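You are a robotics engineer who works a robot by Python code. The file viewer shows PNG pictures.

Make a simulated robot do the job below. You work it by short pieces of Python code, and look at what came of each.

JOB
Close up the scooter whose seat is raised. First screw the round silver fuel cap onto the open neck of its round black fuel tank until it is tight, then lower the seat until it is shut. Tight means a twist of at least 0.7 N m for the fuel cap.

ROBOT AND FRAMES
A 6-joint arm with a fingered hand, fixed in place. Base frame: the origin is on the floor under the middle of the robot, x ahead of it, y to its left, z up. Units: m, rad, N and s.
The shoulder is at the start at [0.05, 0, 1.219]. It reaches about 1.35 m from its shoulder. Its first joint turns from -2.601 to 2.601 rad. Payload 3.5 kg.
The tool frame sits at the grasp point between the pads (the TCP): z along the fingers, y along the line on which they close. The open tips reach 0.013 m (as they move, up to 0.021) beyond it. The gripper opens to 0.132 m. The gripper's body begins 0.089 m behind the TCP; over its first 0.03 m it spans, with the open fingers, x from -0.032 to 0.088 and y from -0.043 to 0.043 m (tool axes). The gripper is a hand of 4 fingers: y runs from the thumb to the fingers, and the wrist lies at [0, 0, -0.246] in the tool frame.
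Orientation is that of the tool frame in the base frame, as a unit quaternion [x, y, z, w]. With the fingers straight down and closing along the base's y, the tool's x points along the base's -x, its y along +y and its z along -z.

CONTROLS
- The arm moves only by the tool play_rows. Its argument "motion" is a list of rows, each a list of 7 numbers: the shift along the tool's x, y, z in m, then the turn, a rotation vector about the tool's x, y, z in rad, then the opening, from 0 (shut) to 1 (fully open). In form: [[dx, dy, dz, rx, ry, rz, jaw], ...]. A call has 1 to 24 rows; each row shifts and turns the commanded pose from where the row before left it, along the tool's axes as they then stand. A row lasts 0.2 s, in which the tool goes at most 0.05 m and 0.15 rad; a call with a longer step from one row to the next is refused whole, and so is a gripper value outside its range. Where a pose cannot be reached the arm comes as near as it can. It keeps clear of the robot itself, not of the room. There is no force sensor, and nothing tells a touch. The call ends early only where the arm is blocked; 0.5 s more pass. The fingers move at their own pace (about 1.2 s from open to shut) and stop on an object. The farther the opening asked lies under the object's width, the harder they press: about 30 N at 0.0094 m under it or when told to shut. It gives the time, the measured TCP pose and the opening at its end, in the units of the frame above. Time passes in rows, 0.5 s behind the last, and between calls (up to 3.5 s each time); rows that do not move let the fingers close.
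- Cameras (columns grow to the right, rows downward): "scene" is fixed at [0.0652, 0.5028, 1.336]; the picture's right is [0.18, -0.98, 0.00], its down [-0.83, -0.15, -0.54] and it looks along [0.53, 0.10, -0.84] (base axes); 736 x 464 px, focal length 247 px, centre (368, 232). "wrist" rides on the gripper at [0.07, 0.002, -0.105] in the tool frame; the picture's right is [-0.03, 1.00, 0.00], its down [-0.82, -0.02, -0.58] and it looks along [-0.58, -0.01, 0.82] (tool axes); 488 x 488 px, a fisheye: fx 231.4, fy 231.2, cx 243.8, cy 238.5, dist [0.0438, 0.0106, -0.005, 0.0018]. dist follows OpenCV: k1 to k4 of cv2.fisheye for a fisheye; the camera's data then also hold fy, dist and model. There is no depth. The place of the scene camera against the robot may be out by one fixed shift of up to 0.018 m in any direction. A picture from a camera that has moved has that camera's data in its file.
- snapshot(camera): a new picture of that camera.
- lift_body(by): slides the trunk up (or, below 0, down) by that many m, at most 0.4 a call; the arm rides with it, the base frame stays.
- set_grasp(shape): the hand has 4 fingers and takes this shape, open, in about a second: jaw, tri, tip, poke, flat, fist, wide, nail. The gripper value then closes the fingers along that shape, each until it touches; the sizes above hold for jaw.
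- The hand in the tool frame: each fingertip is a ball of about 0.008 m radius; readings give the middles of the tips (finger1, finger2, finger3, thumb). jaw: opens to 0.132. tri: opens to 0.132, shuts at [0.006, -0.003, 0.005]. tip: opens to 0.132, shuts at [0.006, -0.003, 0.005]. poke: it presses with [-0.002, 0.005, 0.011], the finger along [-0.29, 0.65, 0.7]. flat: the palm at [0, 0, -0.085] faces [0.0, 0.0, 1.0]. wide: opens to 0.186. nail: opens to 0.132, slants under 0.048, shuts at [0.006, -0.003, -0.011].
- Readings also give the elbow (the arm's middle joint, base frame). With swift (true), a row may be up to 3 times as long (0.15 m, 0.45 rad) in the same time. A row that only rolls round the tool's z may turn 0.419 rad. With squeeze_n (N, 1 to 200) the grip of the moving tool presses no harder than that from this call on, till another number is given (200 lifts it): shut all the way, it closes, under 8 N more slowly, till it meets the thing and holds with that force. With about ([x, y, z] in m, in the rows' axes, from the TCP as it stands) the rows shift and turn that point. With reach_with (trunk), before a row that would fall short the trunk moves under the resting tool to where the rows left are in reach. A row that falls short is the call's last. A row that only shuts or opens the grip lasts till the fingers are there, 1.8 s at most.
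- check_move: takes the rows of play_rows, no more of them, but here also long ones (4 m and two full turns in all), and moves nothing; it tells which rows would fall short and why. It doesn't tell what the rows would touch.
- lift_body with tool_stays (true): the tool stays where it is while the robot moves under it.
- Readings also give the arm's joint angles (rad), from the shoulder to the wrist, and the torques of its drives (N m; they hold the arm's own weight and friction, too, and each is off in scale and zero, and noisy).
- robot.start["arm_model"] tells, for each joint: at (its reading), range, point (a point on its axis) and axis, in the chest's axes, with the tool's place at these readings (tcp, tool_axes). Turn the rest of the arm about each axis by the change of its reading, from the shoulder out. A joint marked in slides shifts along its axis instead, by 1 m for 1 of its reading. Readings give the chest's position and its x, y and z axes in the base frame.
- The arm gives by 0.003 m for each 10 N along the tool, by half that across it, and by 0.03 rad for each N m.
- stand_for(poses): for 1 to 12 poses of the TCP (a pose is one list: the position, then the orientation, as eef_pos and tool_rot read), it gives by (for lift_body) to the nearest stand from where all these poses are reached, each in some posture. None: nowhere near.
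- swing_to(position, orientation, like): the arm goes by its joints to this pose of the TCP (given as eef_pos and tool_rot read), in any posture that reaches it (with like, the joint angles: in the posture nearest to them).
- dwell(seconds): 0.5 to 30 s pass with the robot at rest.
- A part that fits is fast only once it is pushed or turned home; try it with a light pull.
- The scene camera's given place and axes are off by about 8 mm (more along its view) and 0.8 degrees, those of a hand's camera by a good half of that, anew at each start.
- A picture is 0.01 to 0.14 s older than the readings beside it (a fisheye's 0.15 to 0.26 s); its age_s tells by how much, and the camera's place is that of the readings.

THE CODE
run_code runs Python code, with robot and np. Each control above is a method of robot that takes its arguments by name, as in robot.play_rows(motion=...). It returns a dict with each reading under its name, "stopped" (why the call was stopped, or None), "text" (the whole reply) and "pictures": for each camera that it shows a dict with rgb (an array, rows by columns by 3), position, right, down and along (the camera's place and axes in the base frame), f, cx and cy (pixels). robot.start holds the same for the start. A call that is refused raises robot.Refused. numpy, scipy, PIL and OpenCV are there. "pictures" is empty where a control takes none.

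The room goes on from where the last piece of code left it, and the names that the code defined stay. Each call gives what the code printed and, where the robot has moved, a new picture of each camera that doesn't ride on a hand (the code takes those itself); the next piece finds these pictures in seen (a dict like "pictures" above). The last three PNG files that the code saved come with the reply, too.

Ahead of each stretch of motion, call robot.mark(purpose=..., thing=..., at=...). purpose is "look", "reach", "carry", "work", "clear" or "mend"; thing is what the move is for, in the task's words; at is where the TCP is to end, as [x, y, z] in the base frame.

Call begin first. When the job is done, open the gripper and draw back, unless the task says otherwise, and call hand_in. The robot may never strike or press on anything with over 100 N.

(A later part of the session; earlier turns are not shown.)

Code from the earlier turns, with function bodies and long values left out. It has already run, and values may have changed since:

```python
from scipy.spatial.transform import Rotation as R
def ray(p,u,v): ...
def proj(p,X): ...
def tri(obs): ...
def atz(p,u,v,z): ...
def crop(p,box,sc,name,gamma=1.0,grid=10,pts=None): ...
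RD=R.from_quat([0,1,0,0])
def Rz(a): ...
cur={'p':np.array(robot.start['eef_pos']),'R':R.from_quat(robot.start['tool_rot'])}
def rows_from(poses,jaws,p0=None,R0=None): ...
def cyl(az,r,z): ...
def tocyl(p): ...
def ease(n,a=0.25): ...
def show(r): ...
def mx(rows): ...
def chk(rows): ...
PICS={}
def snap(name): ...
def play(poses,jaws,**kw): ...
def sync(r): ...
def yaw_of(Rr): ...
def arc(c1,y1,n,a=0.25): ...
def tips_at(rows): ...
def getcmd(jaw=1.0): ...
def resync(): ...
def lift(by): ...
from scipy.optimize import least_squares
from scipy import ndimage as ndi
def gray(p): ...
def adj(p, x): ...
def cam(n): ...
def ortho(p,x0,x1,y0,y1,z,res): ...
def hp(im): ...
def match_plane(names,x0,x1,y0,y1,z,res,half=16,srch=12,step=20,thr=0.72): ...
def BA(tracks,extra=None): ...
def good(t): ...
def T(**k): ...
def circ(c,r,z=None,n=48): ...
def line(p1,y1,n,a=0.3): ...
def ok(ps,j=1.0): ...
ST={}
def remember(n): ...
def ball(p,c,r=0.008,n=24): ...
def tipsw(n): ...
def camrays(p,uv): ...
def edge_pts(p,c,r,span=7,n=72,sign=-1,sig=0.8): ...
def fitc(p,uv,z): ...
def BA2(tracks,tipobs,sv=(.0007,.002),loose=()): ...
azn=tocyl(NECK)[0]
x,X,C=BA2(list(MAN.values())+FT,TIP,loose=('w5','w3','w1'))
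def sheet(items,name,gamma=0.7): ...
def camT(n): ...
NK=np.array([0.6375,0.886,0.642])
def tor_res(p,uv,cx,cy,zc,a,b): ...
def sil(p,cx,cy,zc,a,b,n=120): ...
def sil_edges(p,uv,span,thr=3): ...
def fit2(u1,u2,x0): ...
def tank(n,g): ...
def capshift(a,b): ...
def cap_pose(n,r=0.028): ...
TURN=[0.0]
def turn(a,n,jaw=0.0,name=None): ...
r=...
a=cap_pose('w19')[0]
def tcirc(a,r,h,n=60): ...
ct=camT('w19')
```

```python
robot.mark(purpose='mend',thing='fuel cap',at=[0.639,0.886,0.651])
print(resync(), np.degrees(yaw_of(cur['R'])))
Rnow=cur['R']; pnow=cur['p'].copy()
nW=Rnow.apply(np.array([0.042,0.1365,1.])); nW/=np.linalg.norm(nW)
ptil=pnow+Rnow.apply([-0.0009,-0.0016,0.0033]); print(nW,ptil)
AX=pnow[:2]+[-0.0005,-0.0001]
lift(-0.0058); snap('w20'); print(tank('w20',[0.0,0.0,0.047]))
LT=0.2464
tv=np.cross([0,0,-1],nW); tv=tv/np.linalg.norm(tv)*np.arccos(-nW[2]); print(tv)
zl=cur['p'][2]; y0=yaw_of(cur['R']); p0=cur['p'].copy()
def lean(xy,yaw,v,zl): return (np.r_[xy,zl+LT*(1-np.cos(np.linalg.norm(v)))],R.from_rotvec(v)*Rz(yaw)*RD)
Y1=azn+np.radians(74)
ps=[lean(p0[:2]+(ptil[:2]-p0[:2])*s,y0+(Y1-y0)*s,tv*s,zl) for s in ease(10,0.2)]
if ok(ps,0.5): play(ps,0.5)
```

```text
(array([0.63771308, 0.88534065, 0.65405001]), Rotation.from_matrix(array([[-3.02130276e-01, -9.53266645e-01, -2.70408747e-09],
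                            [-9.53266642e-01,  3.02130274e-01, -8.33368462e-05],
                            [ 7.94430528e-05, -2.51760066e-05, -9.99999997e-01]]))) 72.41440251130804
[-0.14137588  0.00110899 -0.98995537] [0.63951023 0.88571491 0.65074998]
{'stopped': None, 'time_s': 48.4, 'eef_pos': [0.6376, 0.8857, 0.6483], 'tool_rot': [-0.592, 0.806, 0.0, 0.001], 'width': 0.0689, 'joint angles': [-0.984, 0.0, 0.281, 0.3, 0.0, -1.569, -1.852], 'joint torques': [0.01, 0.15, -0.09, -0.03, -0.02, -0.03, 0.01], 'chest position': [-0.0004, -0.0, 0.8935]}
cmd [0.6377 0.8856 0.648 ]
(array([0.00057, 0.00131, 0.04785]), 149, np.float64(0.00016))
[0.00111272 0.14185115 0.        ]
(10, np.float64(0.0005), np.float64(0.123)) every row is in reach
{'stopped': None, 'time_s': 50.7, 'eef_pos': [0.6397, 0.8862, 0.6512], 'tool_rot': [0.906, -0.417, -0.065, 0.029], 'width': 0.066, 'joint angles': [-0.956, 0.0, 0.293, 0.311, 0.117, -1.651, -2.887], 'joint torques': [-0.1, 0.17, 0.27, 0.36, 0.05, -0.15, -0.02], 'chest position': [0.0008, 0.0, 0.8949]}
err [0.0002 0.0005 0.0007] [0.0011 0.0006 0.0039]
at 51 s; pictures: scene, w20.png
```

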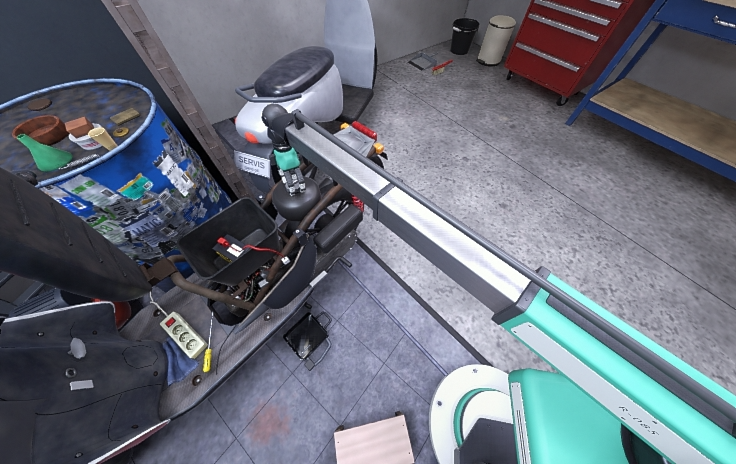

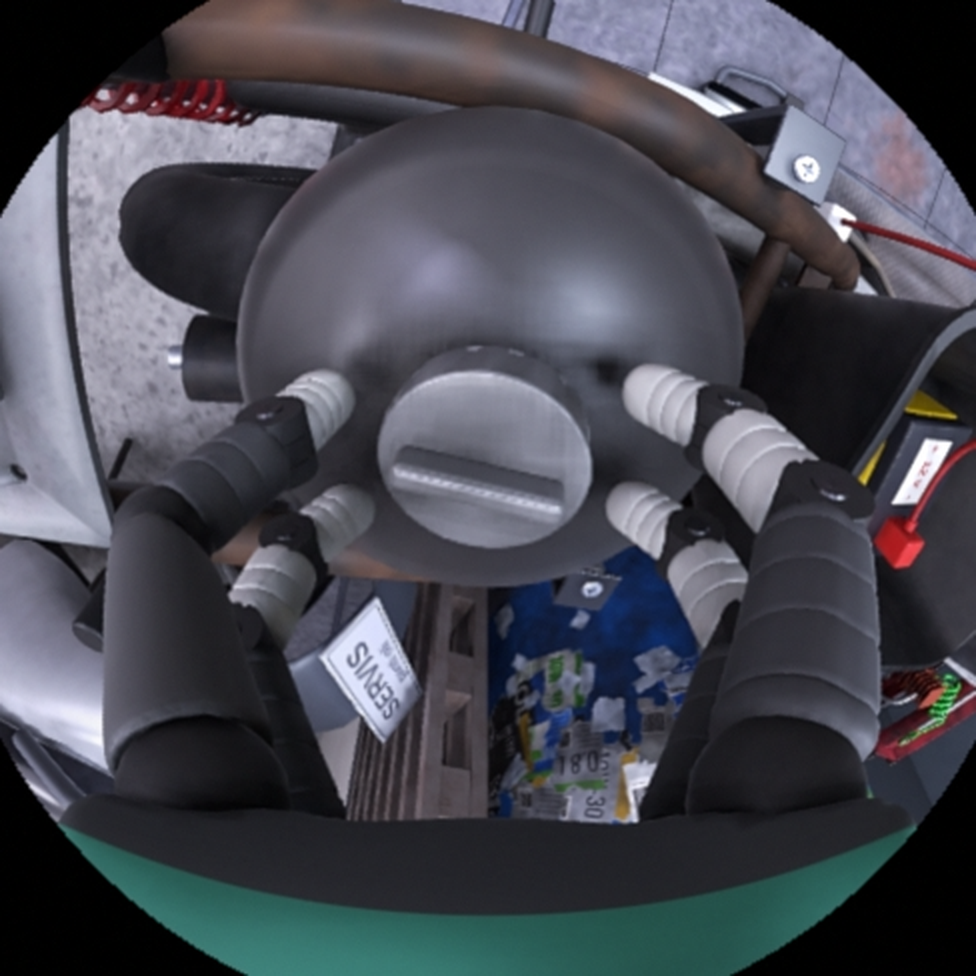

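```python
snap('w21'); remember('w21'); a=cap_pose('w21'); print(a); ct=camT('w21')
crop(ct,(150,150,340,285),7,'a.png',0.7,pts=proj(ct,np.r_[tcirc(a[0],0.028,0),tcirc(a[0],0.0275,0.018)]))
```

```text
(array([-0.0018,  0.0009,  0.    , -0.017 ,  0.0003]), 160, np.float64(5e-05))
at 51 s; pictures: w21.png, a.png
```

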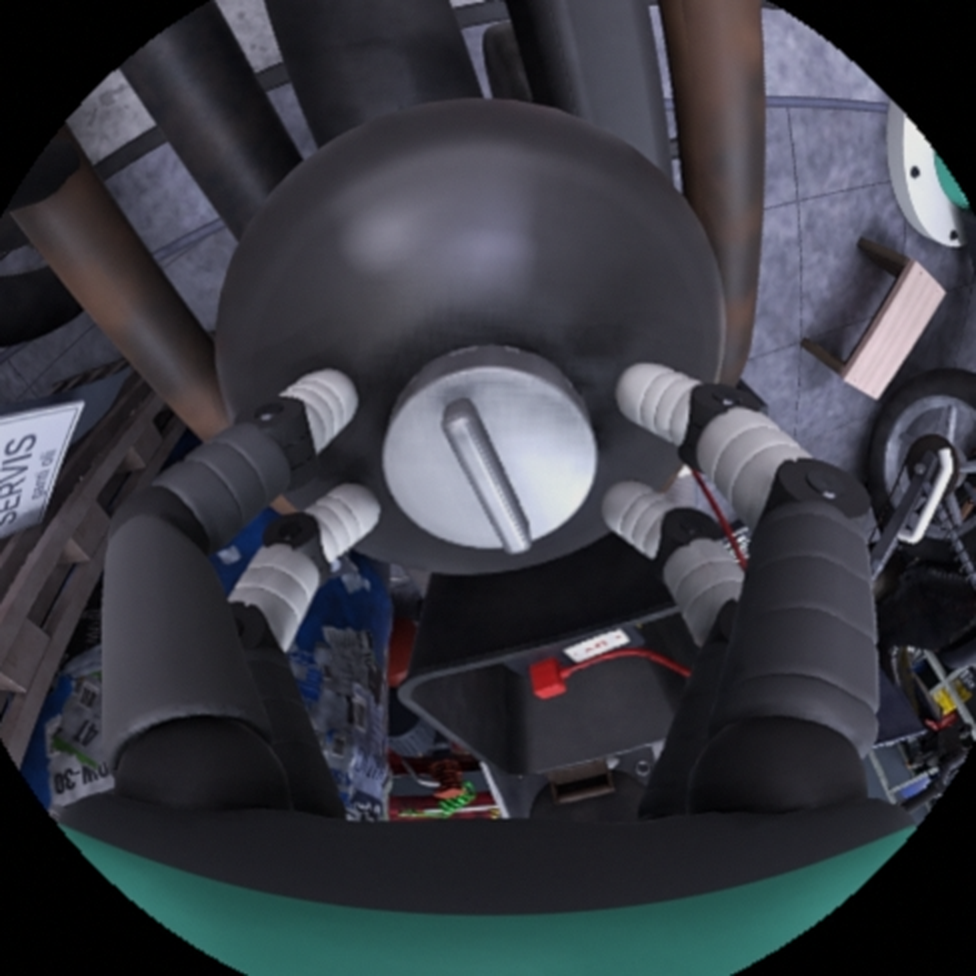

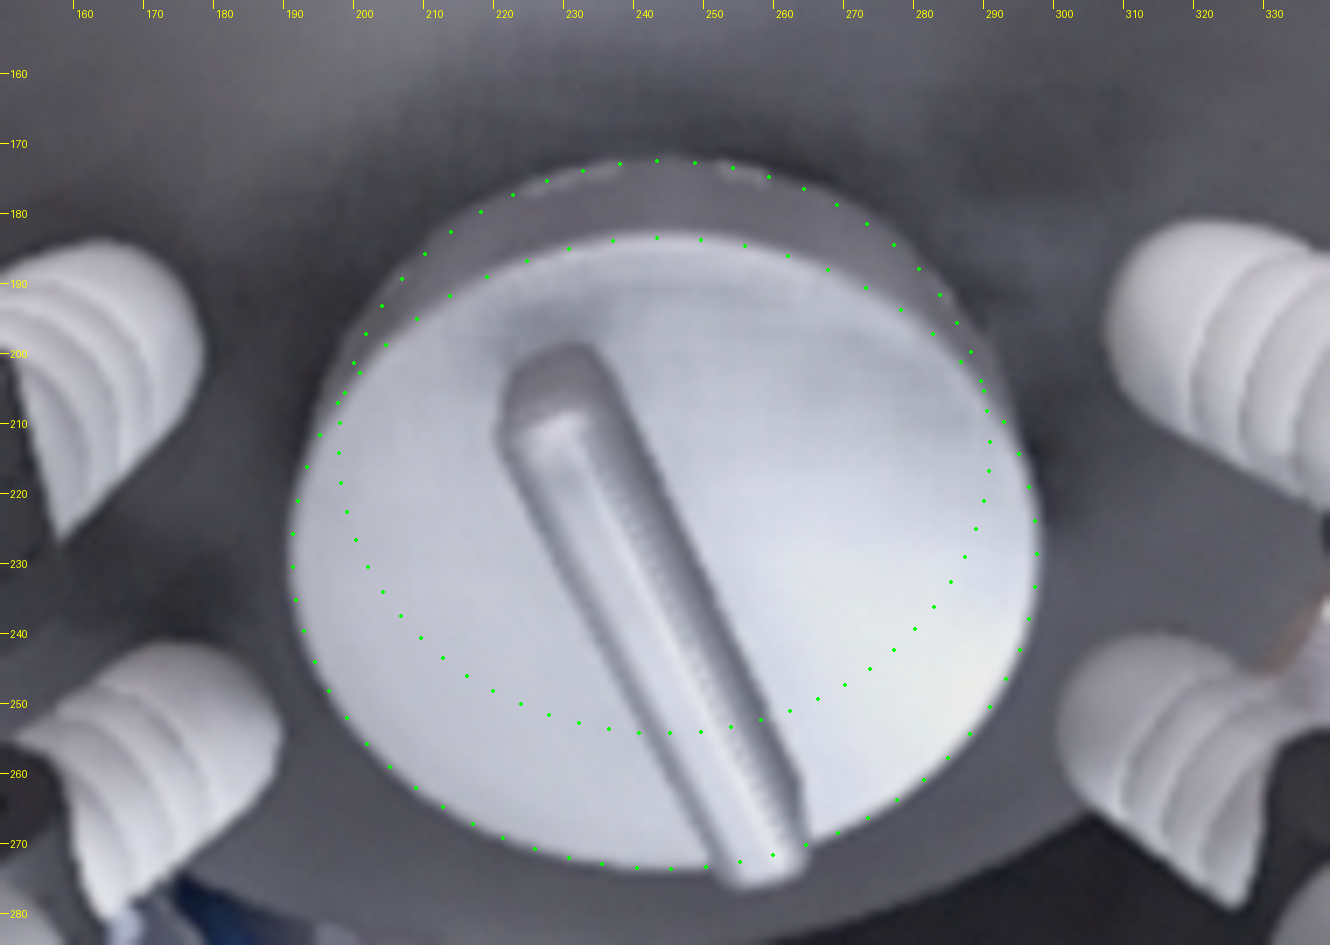

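```python
robot.mark(purpose='mend',thing='fuel cap',at=[0.637,0.8857,0.648])
AX=np.array([0.6370,0.8856]); p0=cur['p'].copy()
ps=[(cur['p'].copy(),cur['R'])]+[lean(p0[:2]+(AX-p0[:2])*s,Y1,tv*(1-s),zl) for s in ease(5,0.3)]
if ok(ps,0.0):
    r=play(ps,0.0); print(r['fingertips'])
```

```text
(6, np.float64(0.0012), np.float64(0.0367)) every row is in reach
{'stopped': None, 'time_s': 53.4, 'eef_pos': [0.6367, 0.8858, 0.6488], 'tool_rot': [0.908, -0.419, -0.002, -0.001], 'width': 0.0397, 'joint angles': [-0.984, 0.0, 0.283, 0.3, 0.003, -1.569, -2.864], 'joint torques': [-0.68, 0.17, -1.25, -1.07, -0.04, -0.13, 0.03], 'chest position': [0.0009, 0.0001, 0.8952]}
err [-0.0003  0.0002  0.0008] [0.0035 0.0028 0.0021]
[[0.0186, 0.0269, 0.0044], [-0.0179, 0.0261, 0.0045], [-0.018, -0.0267, 0.0037], [0.0208, -0.0245, 0.0036]]
at 53 s; pictures: scene
```

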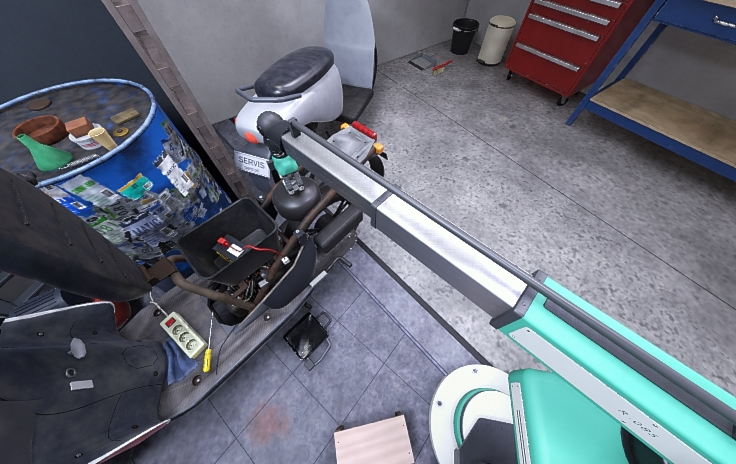

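```python
snap('w22'); remember('w22'); a=cap_pose('w22'); print(a,tank('w22',[0.0,0.0,0.047])); ct=camT('w22')
crop(ct,(150,150,340,285),7,'a.png',0.7,pts=proj(ct,np.r_[tcirc(a[0],0.028,0),tcirc(a[0],0.0275,0.018)]))
```

```text
(array([-0.0019,  0.0007, -0.0011, -0.0167,  0.0032]), 147, np.float64(0.00012)) (array([ 0.00037, -0.00015,  0.04623]), 149, np.float64(0.00018))
at 53 s; pictures: w22.png, a.png
```

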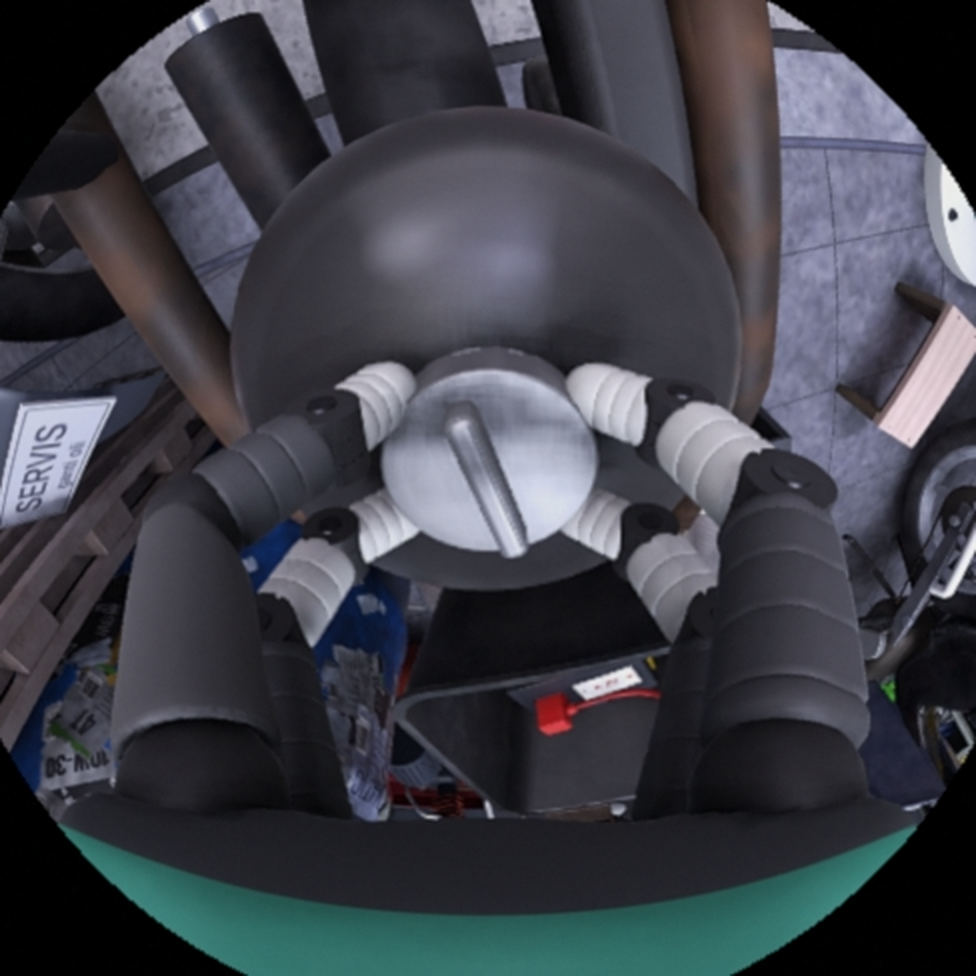

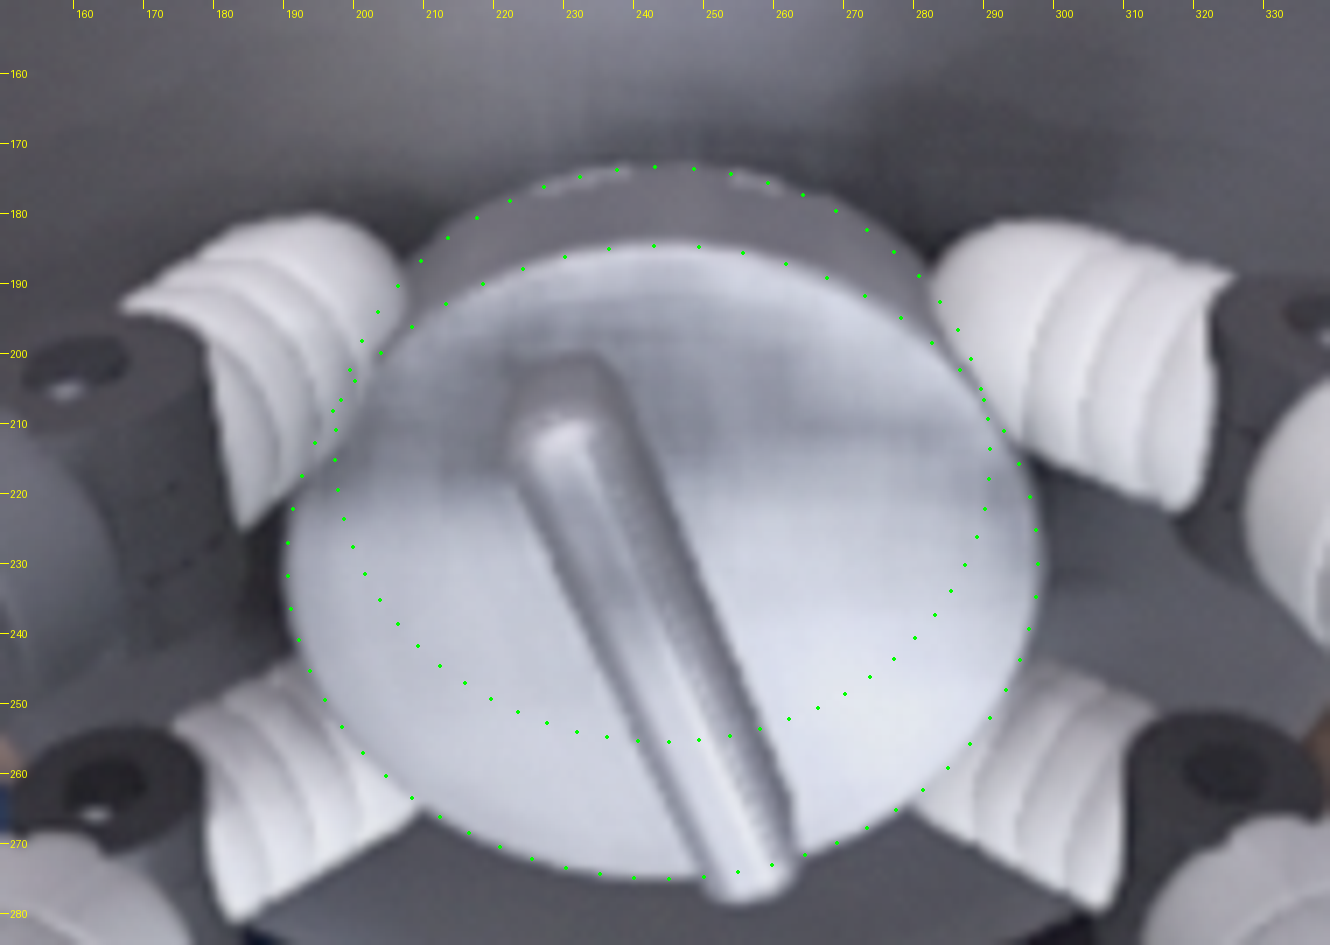

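```python
robot.mark(purpose='work',thing='fuel cap',at=[0.637,0.8857,0.645])
lift(-0.004); snap('w23'); remember('w23'); print(cap_pose('w23'),tank('w23',[0.0,0.0,0.043]),cur['last']['fingertips'])
```

```text
{'stopped': None, 'time_s': 54.0, 'eef_pos': [0.636, 0.8853, 0.6468], 'tool_rot': [0.909, -0.417, -0.001, -0.002], 'width': 0.0398, 'joint angles': [-0.984, 0.0, 0.283, 0.3, 0.003, -1.567, -2.866], 'joint torques': [-0.34, 0.14, -2.49, -2.35, -0.1, -0.52, 0.0], 'chest position': [-0.0015, -0.0018, 0.8914]}
cmd [0.6366 0.8858 0.6442]
(array([-0.0018,  0.0005, -0.0014, -0.0099,  0.0039]), 147, np.float64(0.00013)) (array([0.00017, 0.00065, 0.04555]), 149, np.float64(0.00016)) [[0.0184, 0.0258, 0.0038], [-0.0179, 0.0261, 0.0045], [-0.018, -0.0267, 0.0037], [0.0208, -0.0245, 0.0036]]
at 54 s; pictures: scene, w23.png
```

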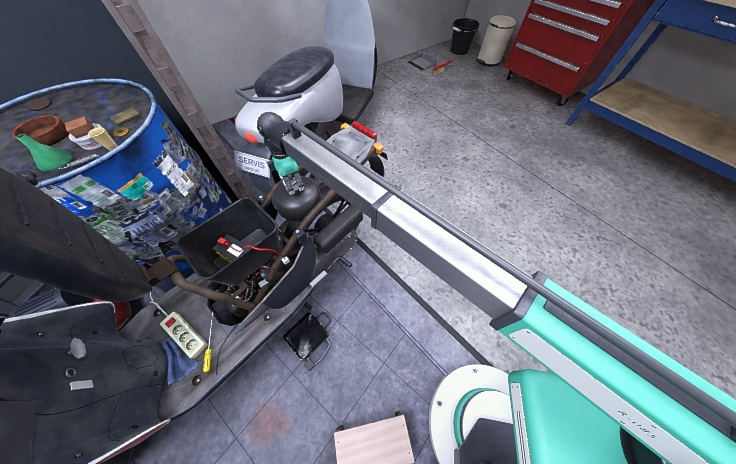

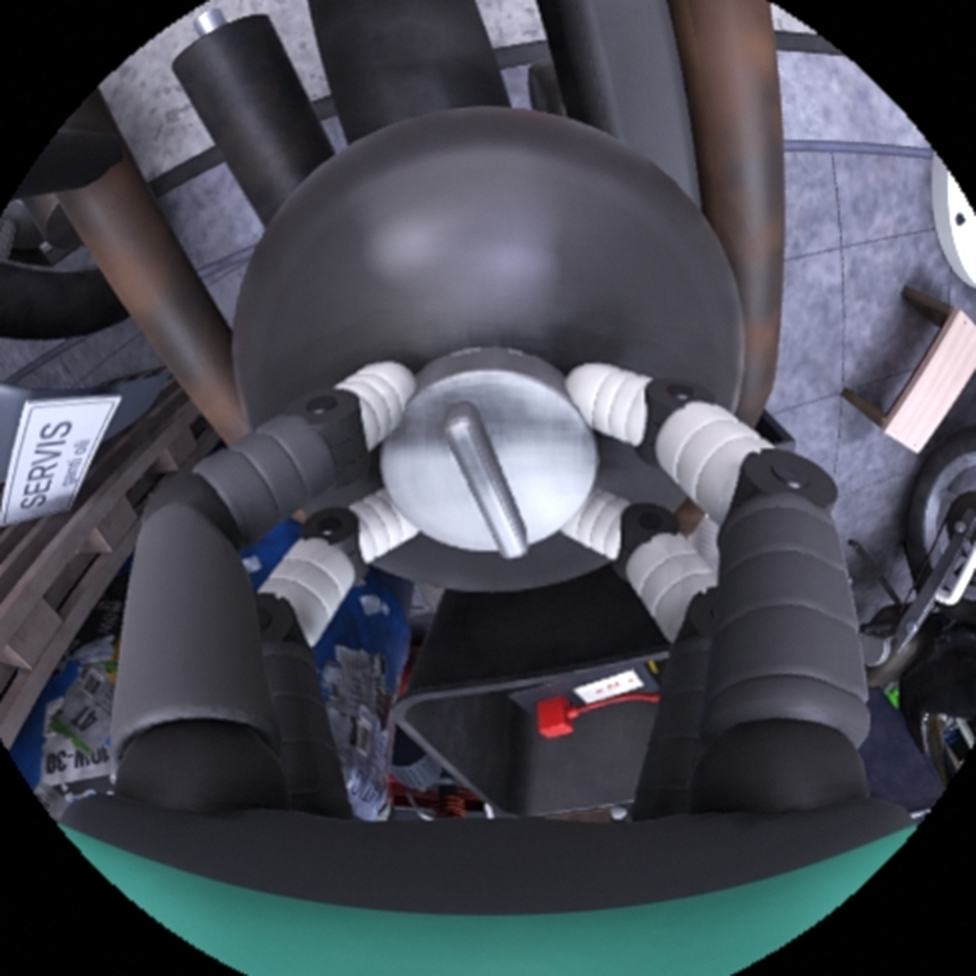

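```python
robot.mark(purpose='work',thing='fuel cap',at=[0.637,0.8857,0.645])
TURN[0]=0
turn(np.radians(180),13,name='w24')
print(tank('w24',[0.0,0.0,0.044]),cap_pose('w24'))
```

```text
{'stopped': None, 'time_s': 56.9, 'eef_pos': [0.6376, 0.8863, 0.6445], 'tool_rot': [0.412, 0.911, -0.002, -0.002], 'width': 0.0404, 'joint angles': [-0.984, 0.0, 0.283, 0.298, 0.003, -1.573, 0.264], 'joint torques': [0.36, 0.13, 1.06, 1.04, 0.28, 0.36, 0.52], 'chest position': [0.0011, 0.0007, 0.8901]}
total 180 [[0.0184, 0.0258, 0.0038], [-0.0179, 0.0261, 0.0045], [-0.018, -0.0267, 0.0037], [0.0201, -0.026, 0.0035]] ["joints allow a turn about the tool's z of: [2.618, -3.142]"]
(array([0.0002 , 0.0005 , 0.04123]), 144, np.float64(0.00016)) (array([-0.0016,  0.0002, -0.0009, -0.021 ,  0.0075]), 159, np.float64(0.00011))
at 57 s; pictures: scene, w24.png
```

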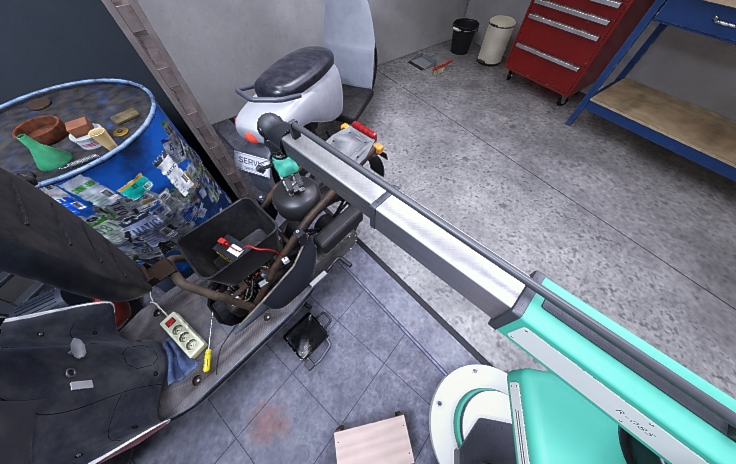

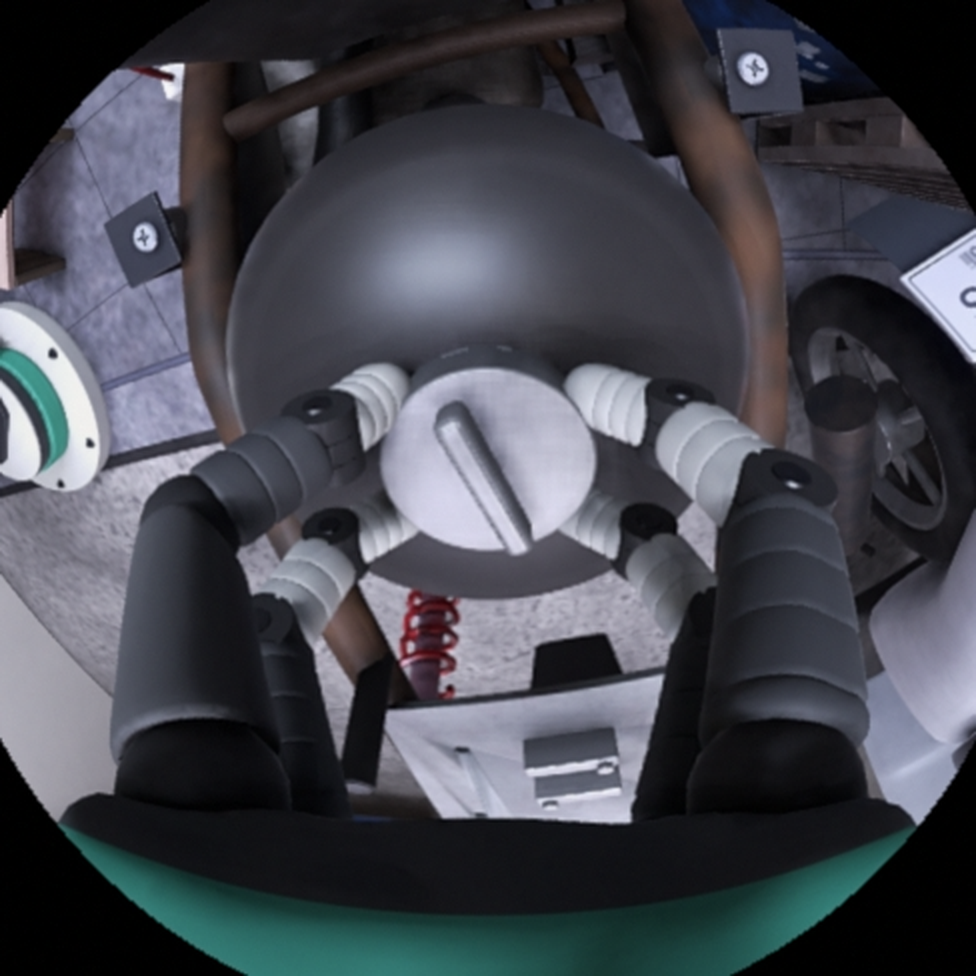

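```python
def ribang(n):
    p=camT(n); im=ortho(p,-0.03,0.03,-0.03,0.03,-0.004,0.0003); g=ndi.gaussian_filter(im.astype(float).mean(2),1.5)
    gy,gx=np.gradient(g); yy,xx=np.mgrid[:g.shape[0],:g.shape[1]]; m=np.hypot(xx-92,yy-100)<45
    z=((gx+1j*gy)**2)[m]; return round(np.degrees(np.angle(z.sum())/2),1)
print([(n,ribang(n)) for n in ('w21','w22','w23','w24')])
turn(np.radians(12),2,name='w25'); print(ribang('w25'),tank('w25',[0.0,0.0,0.041]),cap_pose('w25'))
```

```text
[('w21', np.float64(-69.2)), ('w22', np.float64(-71.6)), ('w23', np.float64(-71.5)), ('w24', np.float64(-66.5))]
{'stopped': None, 'time_s': 57.6, 'eef_pos': [0.6376, 0.8863, 0.6445], 'tool_rot': [0.499, 0.867, -0.002, 0.0], 'width': 0.0404, 'joint angles': [-0.984, 0.0, 0.284, 0.3, 0.002, -1.576, 0.457], 'joint torques': [0.39, 0.14, 1.61, 1.98, 0.33, 0.48, 1.05], 'chest position': [0.0011, 0.0007, 0.8901]}
total 192 [[0.0184, 0.0258, 0.0038], [-0.0179, 0.0261, 0.0045], [-0.018, -0.0267, 0.0037], [0.0189, -0.0267, 0.0049]] ["joints allow a turn about the tool's z of: [2.443, -3.491]"]
-64.3 (array([0.00015, 0.00071, 0.0413 ]), 139, np.float64(0.00016)) (array([-0.0017,  0.0003, -0.0011, -0.0127,  0.0122]), 158, np.float64(8e-05))
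at 58 s; pictures: scene, w25.png
```

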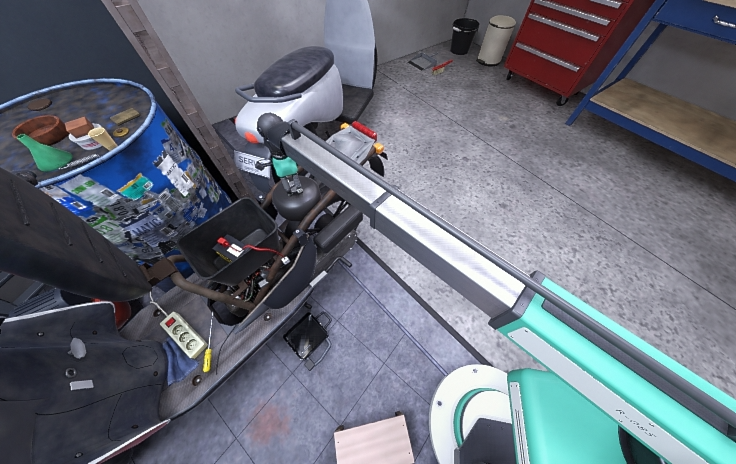

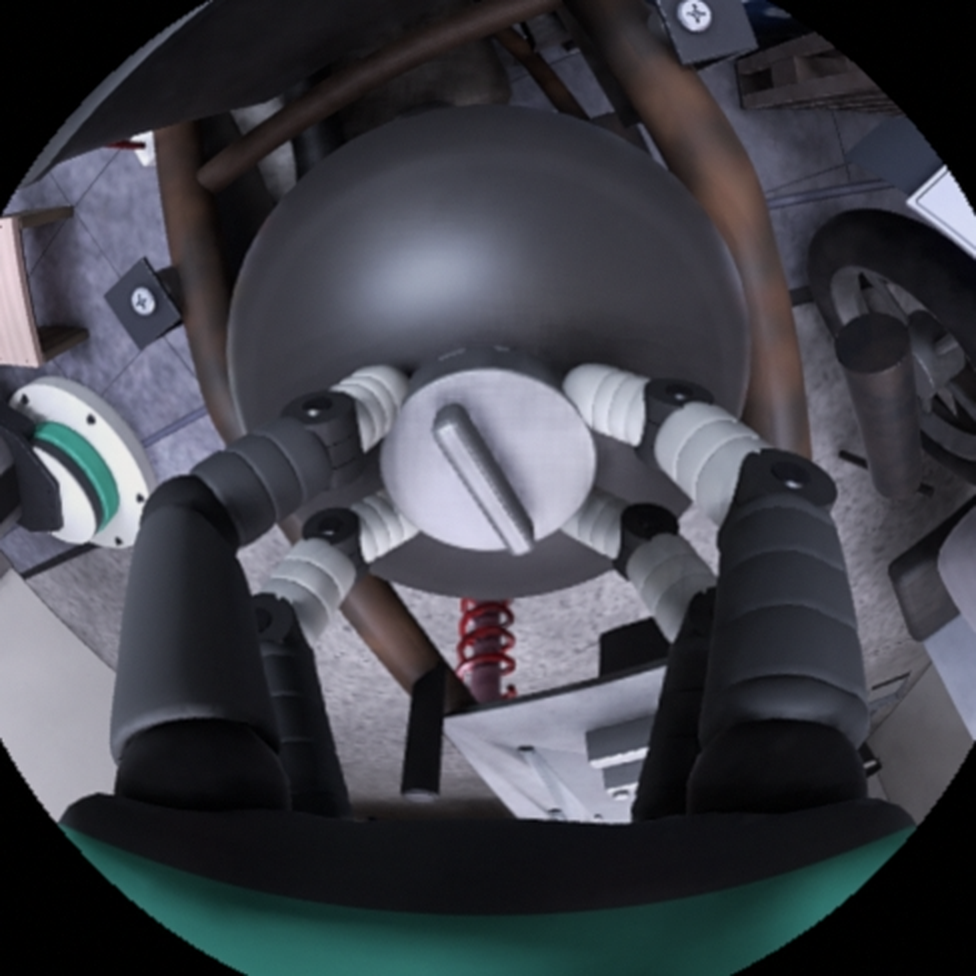

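```python
robot.mark(purpose='clear',thing='fuel cap',at=[0.637,0.8857,0.86])
r=robot.play_rows(motion=[[0,0,0,0,0,0,0.6]]); show(r); cur['last']=r
snap('w26'); remember('w26'); print(ribang('w26'),tank('w26',[0.0,0.0,0.042]),cap_pose('w26'))
```

```text
{'stopped': None, 'time_s': 58.9, 'eef_pos': [0.6373, 0.8852, 0.6458], 'tool_rot': [0.512, 0.859, -0.002, -0.002], 'width': 0.077, 'joint angles': [-0.984, 0.0, 0.284, 0.3, 0.002, -1.574, 0.487], 'joint torques': [0.06, 0.12, -0.24, 0.05, 0.03, 0.0, -0.02], 'chest position': [-0.0003, 0.0004, 0.892]}
-62.3 (array([0.00016, 0.00071, 0.0426 ]), 148, np.float64(0.00016)) (array([-0.0014,  0.0002, -0.0004, -0.0052,  0.0102]), 159, np.float64(4e-05))
at 59 s; pictures: scene, w26.png
```

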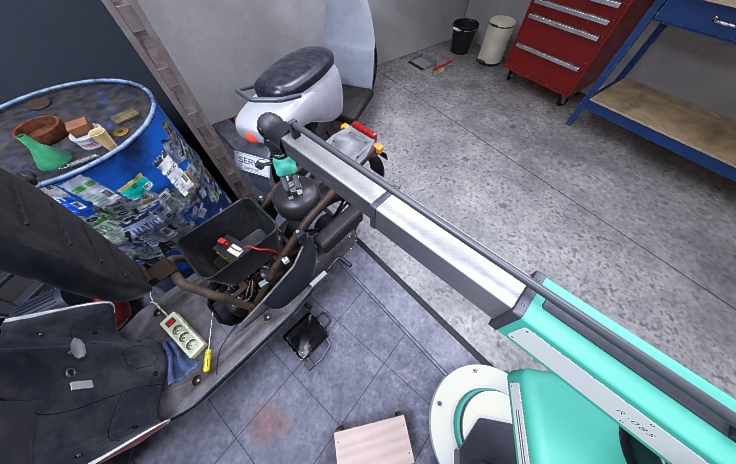

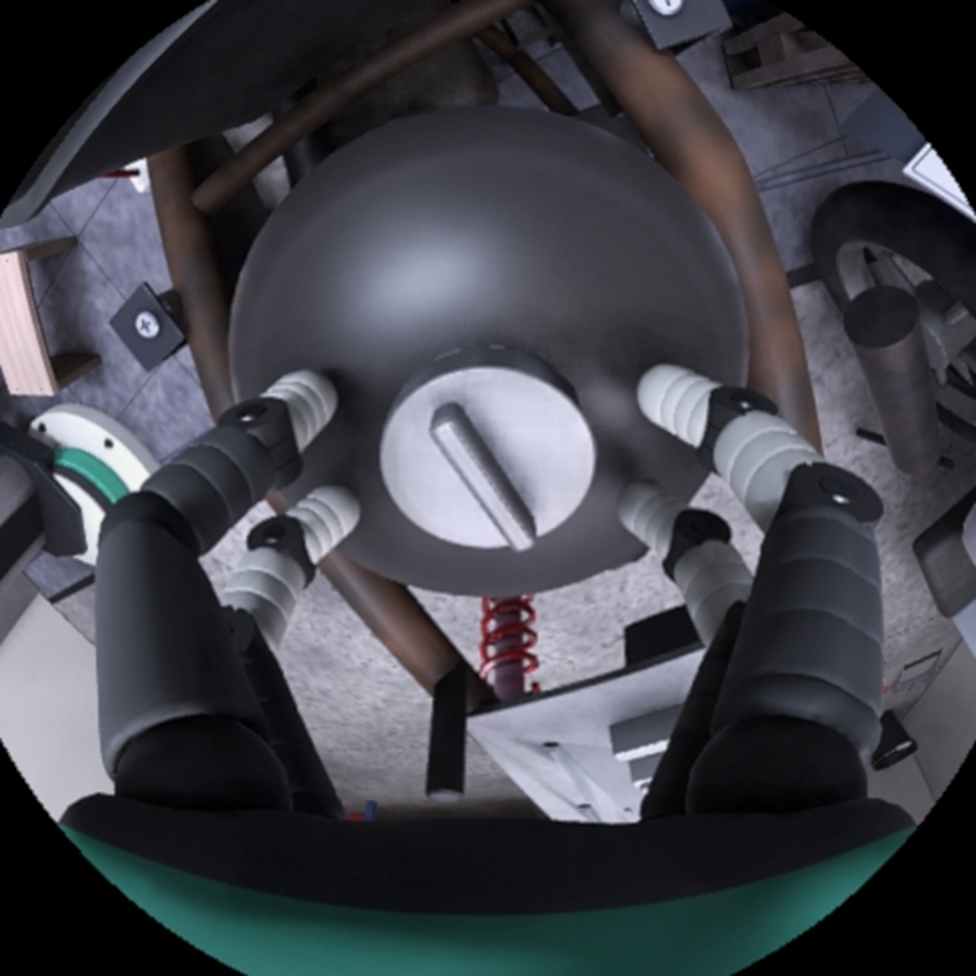

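```python
robot.mark(purpose='clear',thing='fuel cap',at=[0.637,0.8857,0.805])
lift(0.16); snap('w27'); remember('w27')
crop(cam('w11'),(235,330,335,415),12,'a.png',0.45)
crop(cam('s0'),(120,240,200,305),14,'b.png',0.55)
```

```text
{'stopped': None, 'time_s': 61.2, 'eef_pos': [0.6376, 0.8852, 0.8052], 'tool_rot': [0.512, 0.859, -0.002, -0.002], 'width': 0.077, 'joint angles': [-0.984, 0.0, 0.284, 0.3, 0.002, -1.574, 0.487], 'joint torques': [-0.01, 0.17, -0.03, -0.04, 0.03, -0.01, -0.02], 'chest position': [0.0006, 0.0006, 1.0502]}
cmd [0.6368 0.885  0.8042]
at 61 s; pictures: scene, w27.png, a.png, b.png
```

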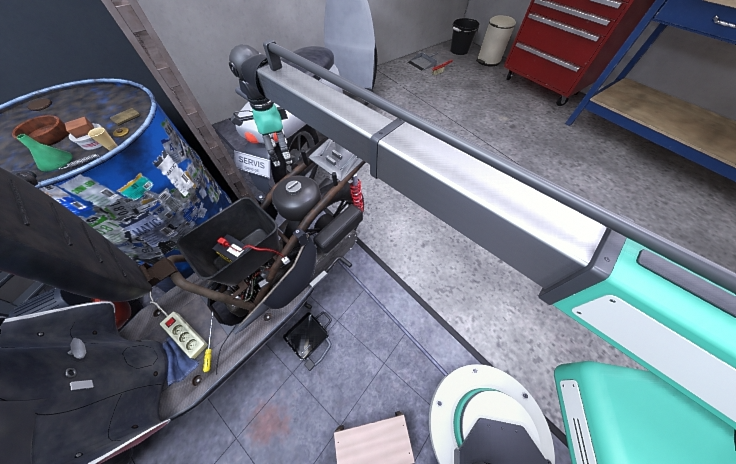

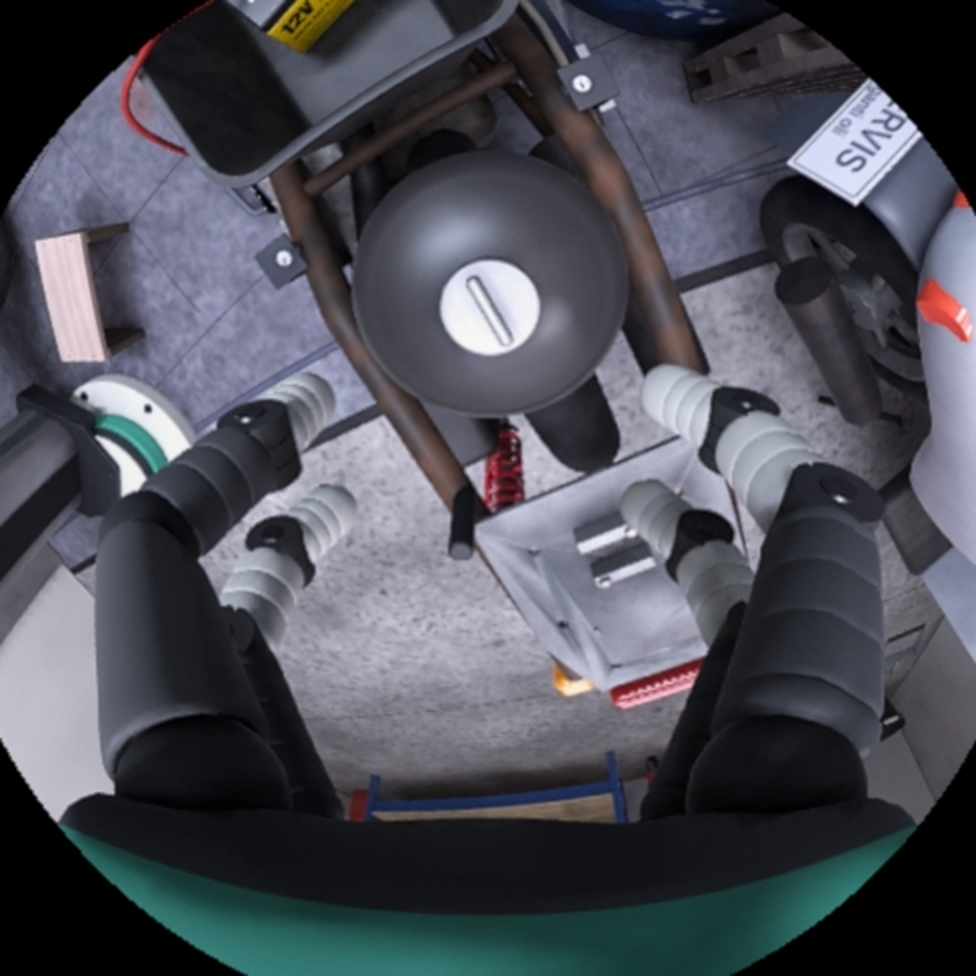

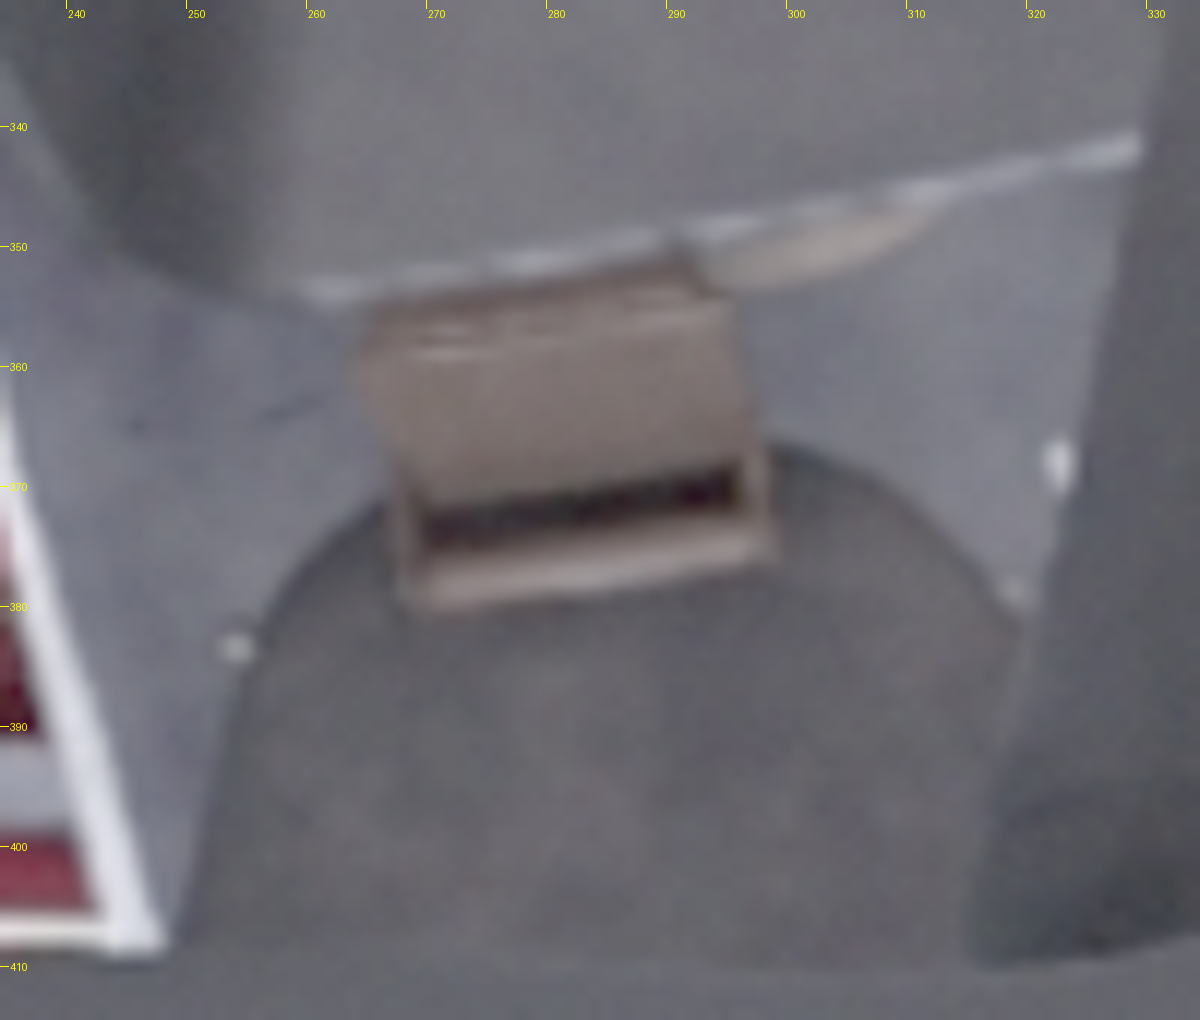

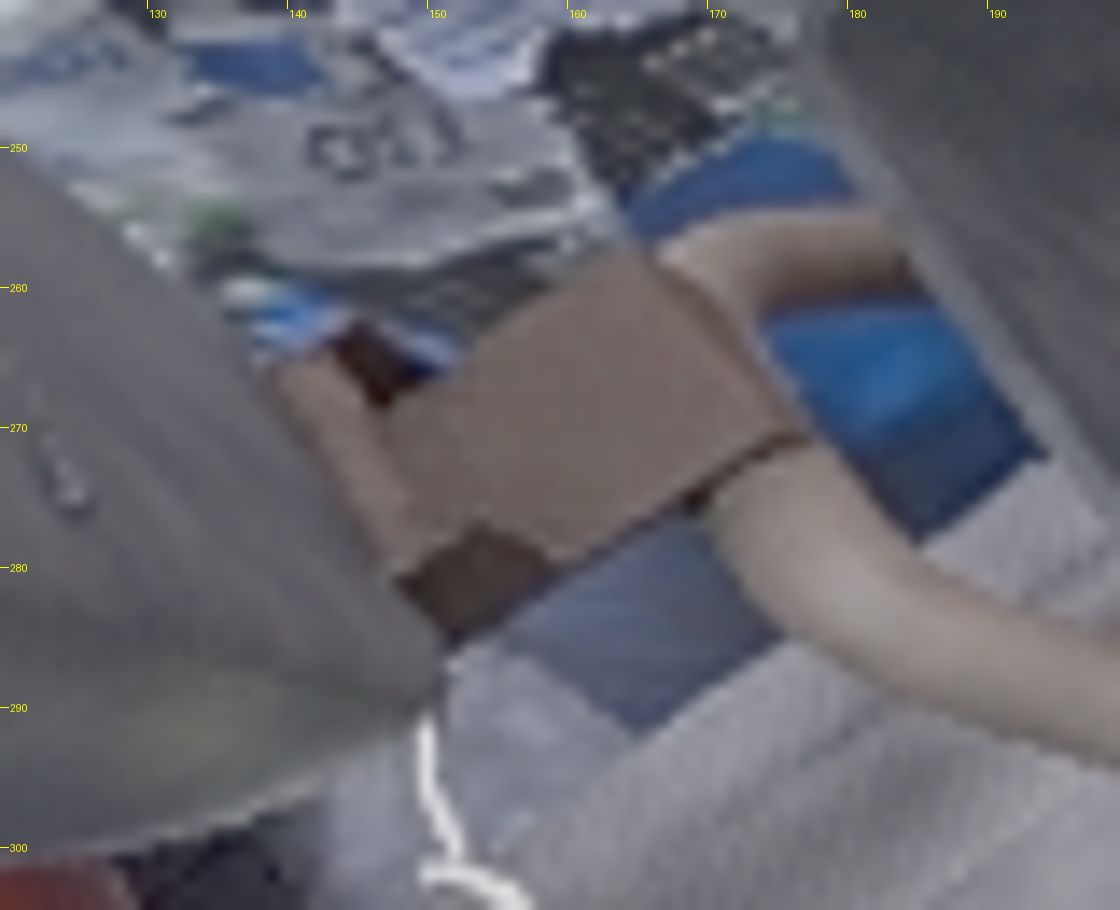

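```python
A=np.array([0.827,-0.562,0]);A/=np.linalg.norm(A);N=np.array([-A[1],A[0],0]);Z=np.array([0,0,1.])
def stz(X): X=np.array(X); return np.array([X@A,X@N,X[2]]).round(3)
def TT(**k): X_,e=T(**k); return X_,stz(X_),e
print('hinge near',TT(s0=(147,278.5),w11=(298,374),w3=(222,332)))
print('hinge far',TT(s0=(141,266),w11=(268.5,378.3),w3=(209,345)))
print('plate near',TT(s0=(177,270.5),w11=(295.5,354.7),w3=(197,311)))
print('plate far',TT(s0=(164.5,257.5),w11=(264,359.5),w3=(189,328)))
print('post near',TT(s0=(333.5,174),w1=(271,168.5),w2=(283,214),w27=(230,275.5)))
print('latch',TT(w27=(293,272),w2=(244,256),w1=(245.5,203)),TT(w27=(301,290),w2=(220,263),w1=(229,210)))
print('tail',TT(w27=(286,341),w1=(151.5,189),w0=(453.5,120)))
print('neck',stz(NK),'boltL',stz(X[3]),'boltR',stz(X[6]))
def on_t(p,u,v,t):
    o,d=ray(p,u,v); return stz(o+d*(t-o@N)/(d@N))
s0=C['s0']
for uv in ((125,275),(100,261),(70,244),(26,223)): print('rib ends',uv,[on_t(s0,*uv,t).tolist() for t in (0.98,1.0)])
for uv in ((100,300),(50,285),(0,267)): print('top sil',uv,[on_t(s0,*uv,t).tolist() for t in (1.0,1.05)])
for uv in ((120,250),(60,207),(0,166)): print('far edge',uv,[on_t(s0,*uv,t).tolist() for t in (1.20,1.23)])
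print('base',stz([0.05,0,0]))
```

```text
hinge near (array([0.2206, 1.18  , 0.6474]), array([-0.481,  1.1  ,  0.647]), [0.0031, 0.002, 0.0013])
hinge far (array([0.2585, 1.2323, 0.6458]), array([-0.479,  1.165,  0.646]), [0.0034, 0.0014, 0.0022])
plate near (array([0.2671, 1.1403, 0.6207]), array([-0.42 ,  1.093,  0.621]), [0.0031, 0.0046, 0.002])
plate far (array([0.3019, 1.2018, 0.6205]), array([-0.426,  1.164,  0.62 ]), [0.0008, 0.0013, 0.0005])
post near (array([0.6896, 0.7416, 0.679 ]), array([0.154, 1.001, 0.679]), [0.003, 0.0023, 0.0003, 0.0022])
latch (array([0.7799, 0.7669, 0.6542]), array([0.214, 1.073, 0.654]), [0.0014, 0.0014, 0.0005]) (array([0.8082, 0.7481, 0.6638]), array([0.248, 1.073, 0.664]), [0.0011, 0.0034, 0.0031])
tail (array([0.8811, 0.6036, 0.6616]), array([0.389, 0.994, 0.662]), [0.001, 0.0012, 0.0008])
neck [0.029 1.091 0.642] boltL [-0.066  0.972  0.573] boltR [-0.066  1.209  0.571]
rib ends (125, 275) [[-0.447, 0.98, 0.821], [-0.455, 1.0, 0.802]]
rib ends (100, 261) [[-0.443, 0.98, 0.884], [-0.451, 1.0, 0.868]]
rib ends (70, 244) [[-0.438, 0.98, 0.946], [-0.446, 1.0, 0.932]]
rib ends (26, 223) [[-0.438, 0.98, 1.011], [-0.446, 1.0, 0.999]]
top sil (100, 300) [[-0.524, 1.0, 0.78], [-0.551, 1.05, 0.73]]
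top sil (50, 285) [[-0.526, 1.0, 0.879], [-0.553, 1.05, 0.838]]
top sil (0, 267) [[-0.523, 1.0, 0.955], [-0.55, 1.05, 0.922]]
far edge (120, 250) [[-0.482, 1.2, 0.699], [-0.492, 1.23, 0.674]]
far edge (60, 207) [[-0.463, 1.2, 0.88], [-0.473, 1.23, 0.863]]
far edge (0, 166) [[-0.455, 1.2, 0.996], [-0.463, 1.23, 0.983]]
base [0.041 0.028 0.   ]
at 61 s; pictures: none, as the robot has not moved
```

```python
AM=robot.start['arm_model']
def FK(q,zc):
    Rr=R.identity(); t=np.zeros(3)
    for i in range(7):
        d=q[i]-AM['at'][i]; ax=np.array(AM['axis'][i],float)
        if i==1: continue
        ax/=np.linalg.norm(ax)
        if AM['slides'][i]: t=t+Rr.apply(ax*d)
        else:
            pt=np.array(AM['point'][i]); Ri=R.from_rotvec(ax*d); t=t+Rr.apply(pt-Ri.apply(pt)); Rr=Rr*Ri
    return Rr.apply(AM['tcp'])+t+[0,0,zc],Rr*R.from_matrix(np.array(AM['tool_axes']).T)
def Q(v): return np.array([v[0],0,v[1]/2,v[1]/2,v[2],v[3],v[4]])
def IK(p,Rr,v0):
    def f(v):
        P,RR=FK(Q(v[:5]),v[5]); return np.r_[P-p,(RR*Rr.inv()).as_rotvec()*0.3]
    s=least_squares(f,v0); return s.x,np.abs(s.fun).max()
resync(); j=cur['last']['joint angles']
v_now,e=IK(cur['p'],cur['R'],[j[0],j[2]+j[3],j[4],j[5],j[6],1.05]); print(v_now.round(4),e)
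ZC=v_now[5]
def seatR(th,beta,gam=0.0):
    er=np.cos(th)*A+np.sin(th)*Z; z=np.cos(beta)*N+np.sin(beta)*er; x=-(np.cos(beta)*er-np.sin(beta)*N)
    return R.from_matrix(np.array([x,np.cross(z,x),z]).T)
def seatpose(s,t,th,beta,zc):
    Rr=seatR(th,beta); return s*A+t*N+Z*(zc+LT*Rr.apply([0,0,1])[2]),Rr
pg=seatpose(-0.49,0.80,np.radians(88),np.radians(-15),ZC); print(pg[0])
for g in ([-1.7,0.3,1.2,-0.8,-2.7,ZC],[-1.7,0.3,-1.2,-0.8,-0.4,ZC]):
    v,e=IK(*pg,g); print(v.round(3),e)
v1,e=IK(*pg,[-1.7,0.3,-1.2,-0.8,-0.4,ZC])
v=v1
for th,s,t in ((88,-0.49,1.02),(75,-0.39,1.02),(60,-0.28,1.02),(45,-0.14,1.02),(35,-0.02,1.02),(20,-0.02,1.02),(0,-0.02,1.02)):
    v,e=IK(*seatpose(s,t,np.radians(th),np.radians(-15),ZC),v); print(th,v.round(3),round(e,5))
```

```text
[-9.8530e-01  5.8200e-01  1.0000e-04 -1.5712e+00  4.8990e-01  1.0506e+00] 8.694288534559155e-12
[0.04437504 0.93708637 0.9868324 ]
[-1.755  0.272  1.937  0.806 -3.365  1.051] 1.1951666156750917e-09
[-1.755  0.272 -1.204 -0.806 -0.224  1.051] 1.8466228546287766e-11
88 [-1.586  0.441 -1.129 -0.65  -0.323  1.051] 0.0
75 [-1.477  0.38  -1.02  -0.498 -0.224  1.051] 0.0
60 [-1.341  0.328 -0.788 -0.324 -0.217  1.051] 0.0
45 [-1.153  0.286  0.045 -0.184 -0.814  1.051] 0.0
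35 [-0.986  0.274  0.933 -0.252 -1.543  1.051] 0.0
20 [-0.976  0.274  1.219 -0.26  -1.568  1.051] 0.0
0 [-0.971  0.274  1.571 -0.265 -1.571  1.051] 0.0
at 61 s; pictures: scene
```

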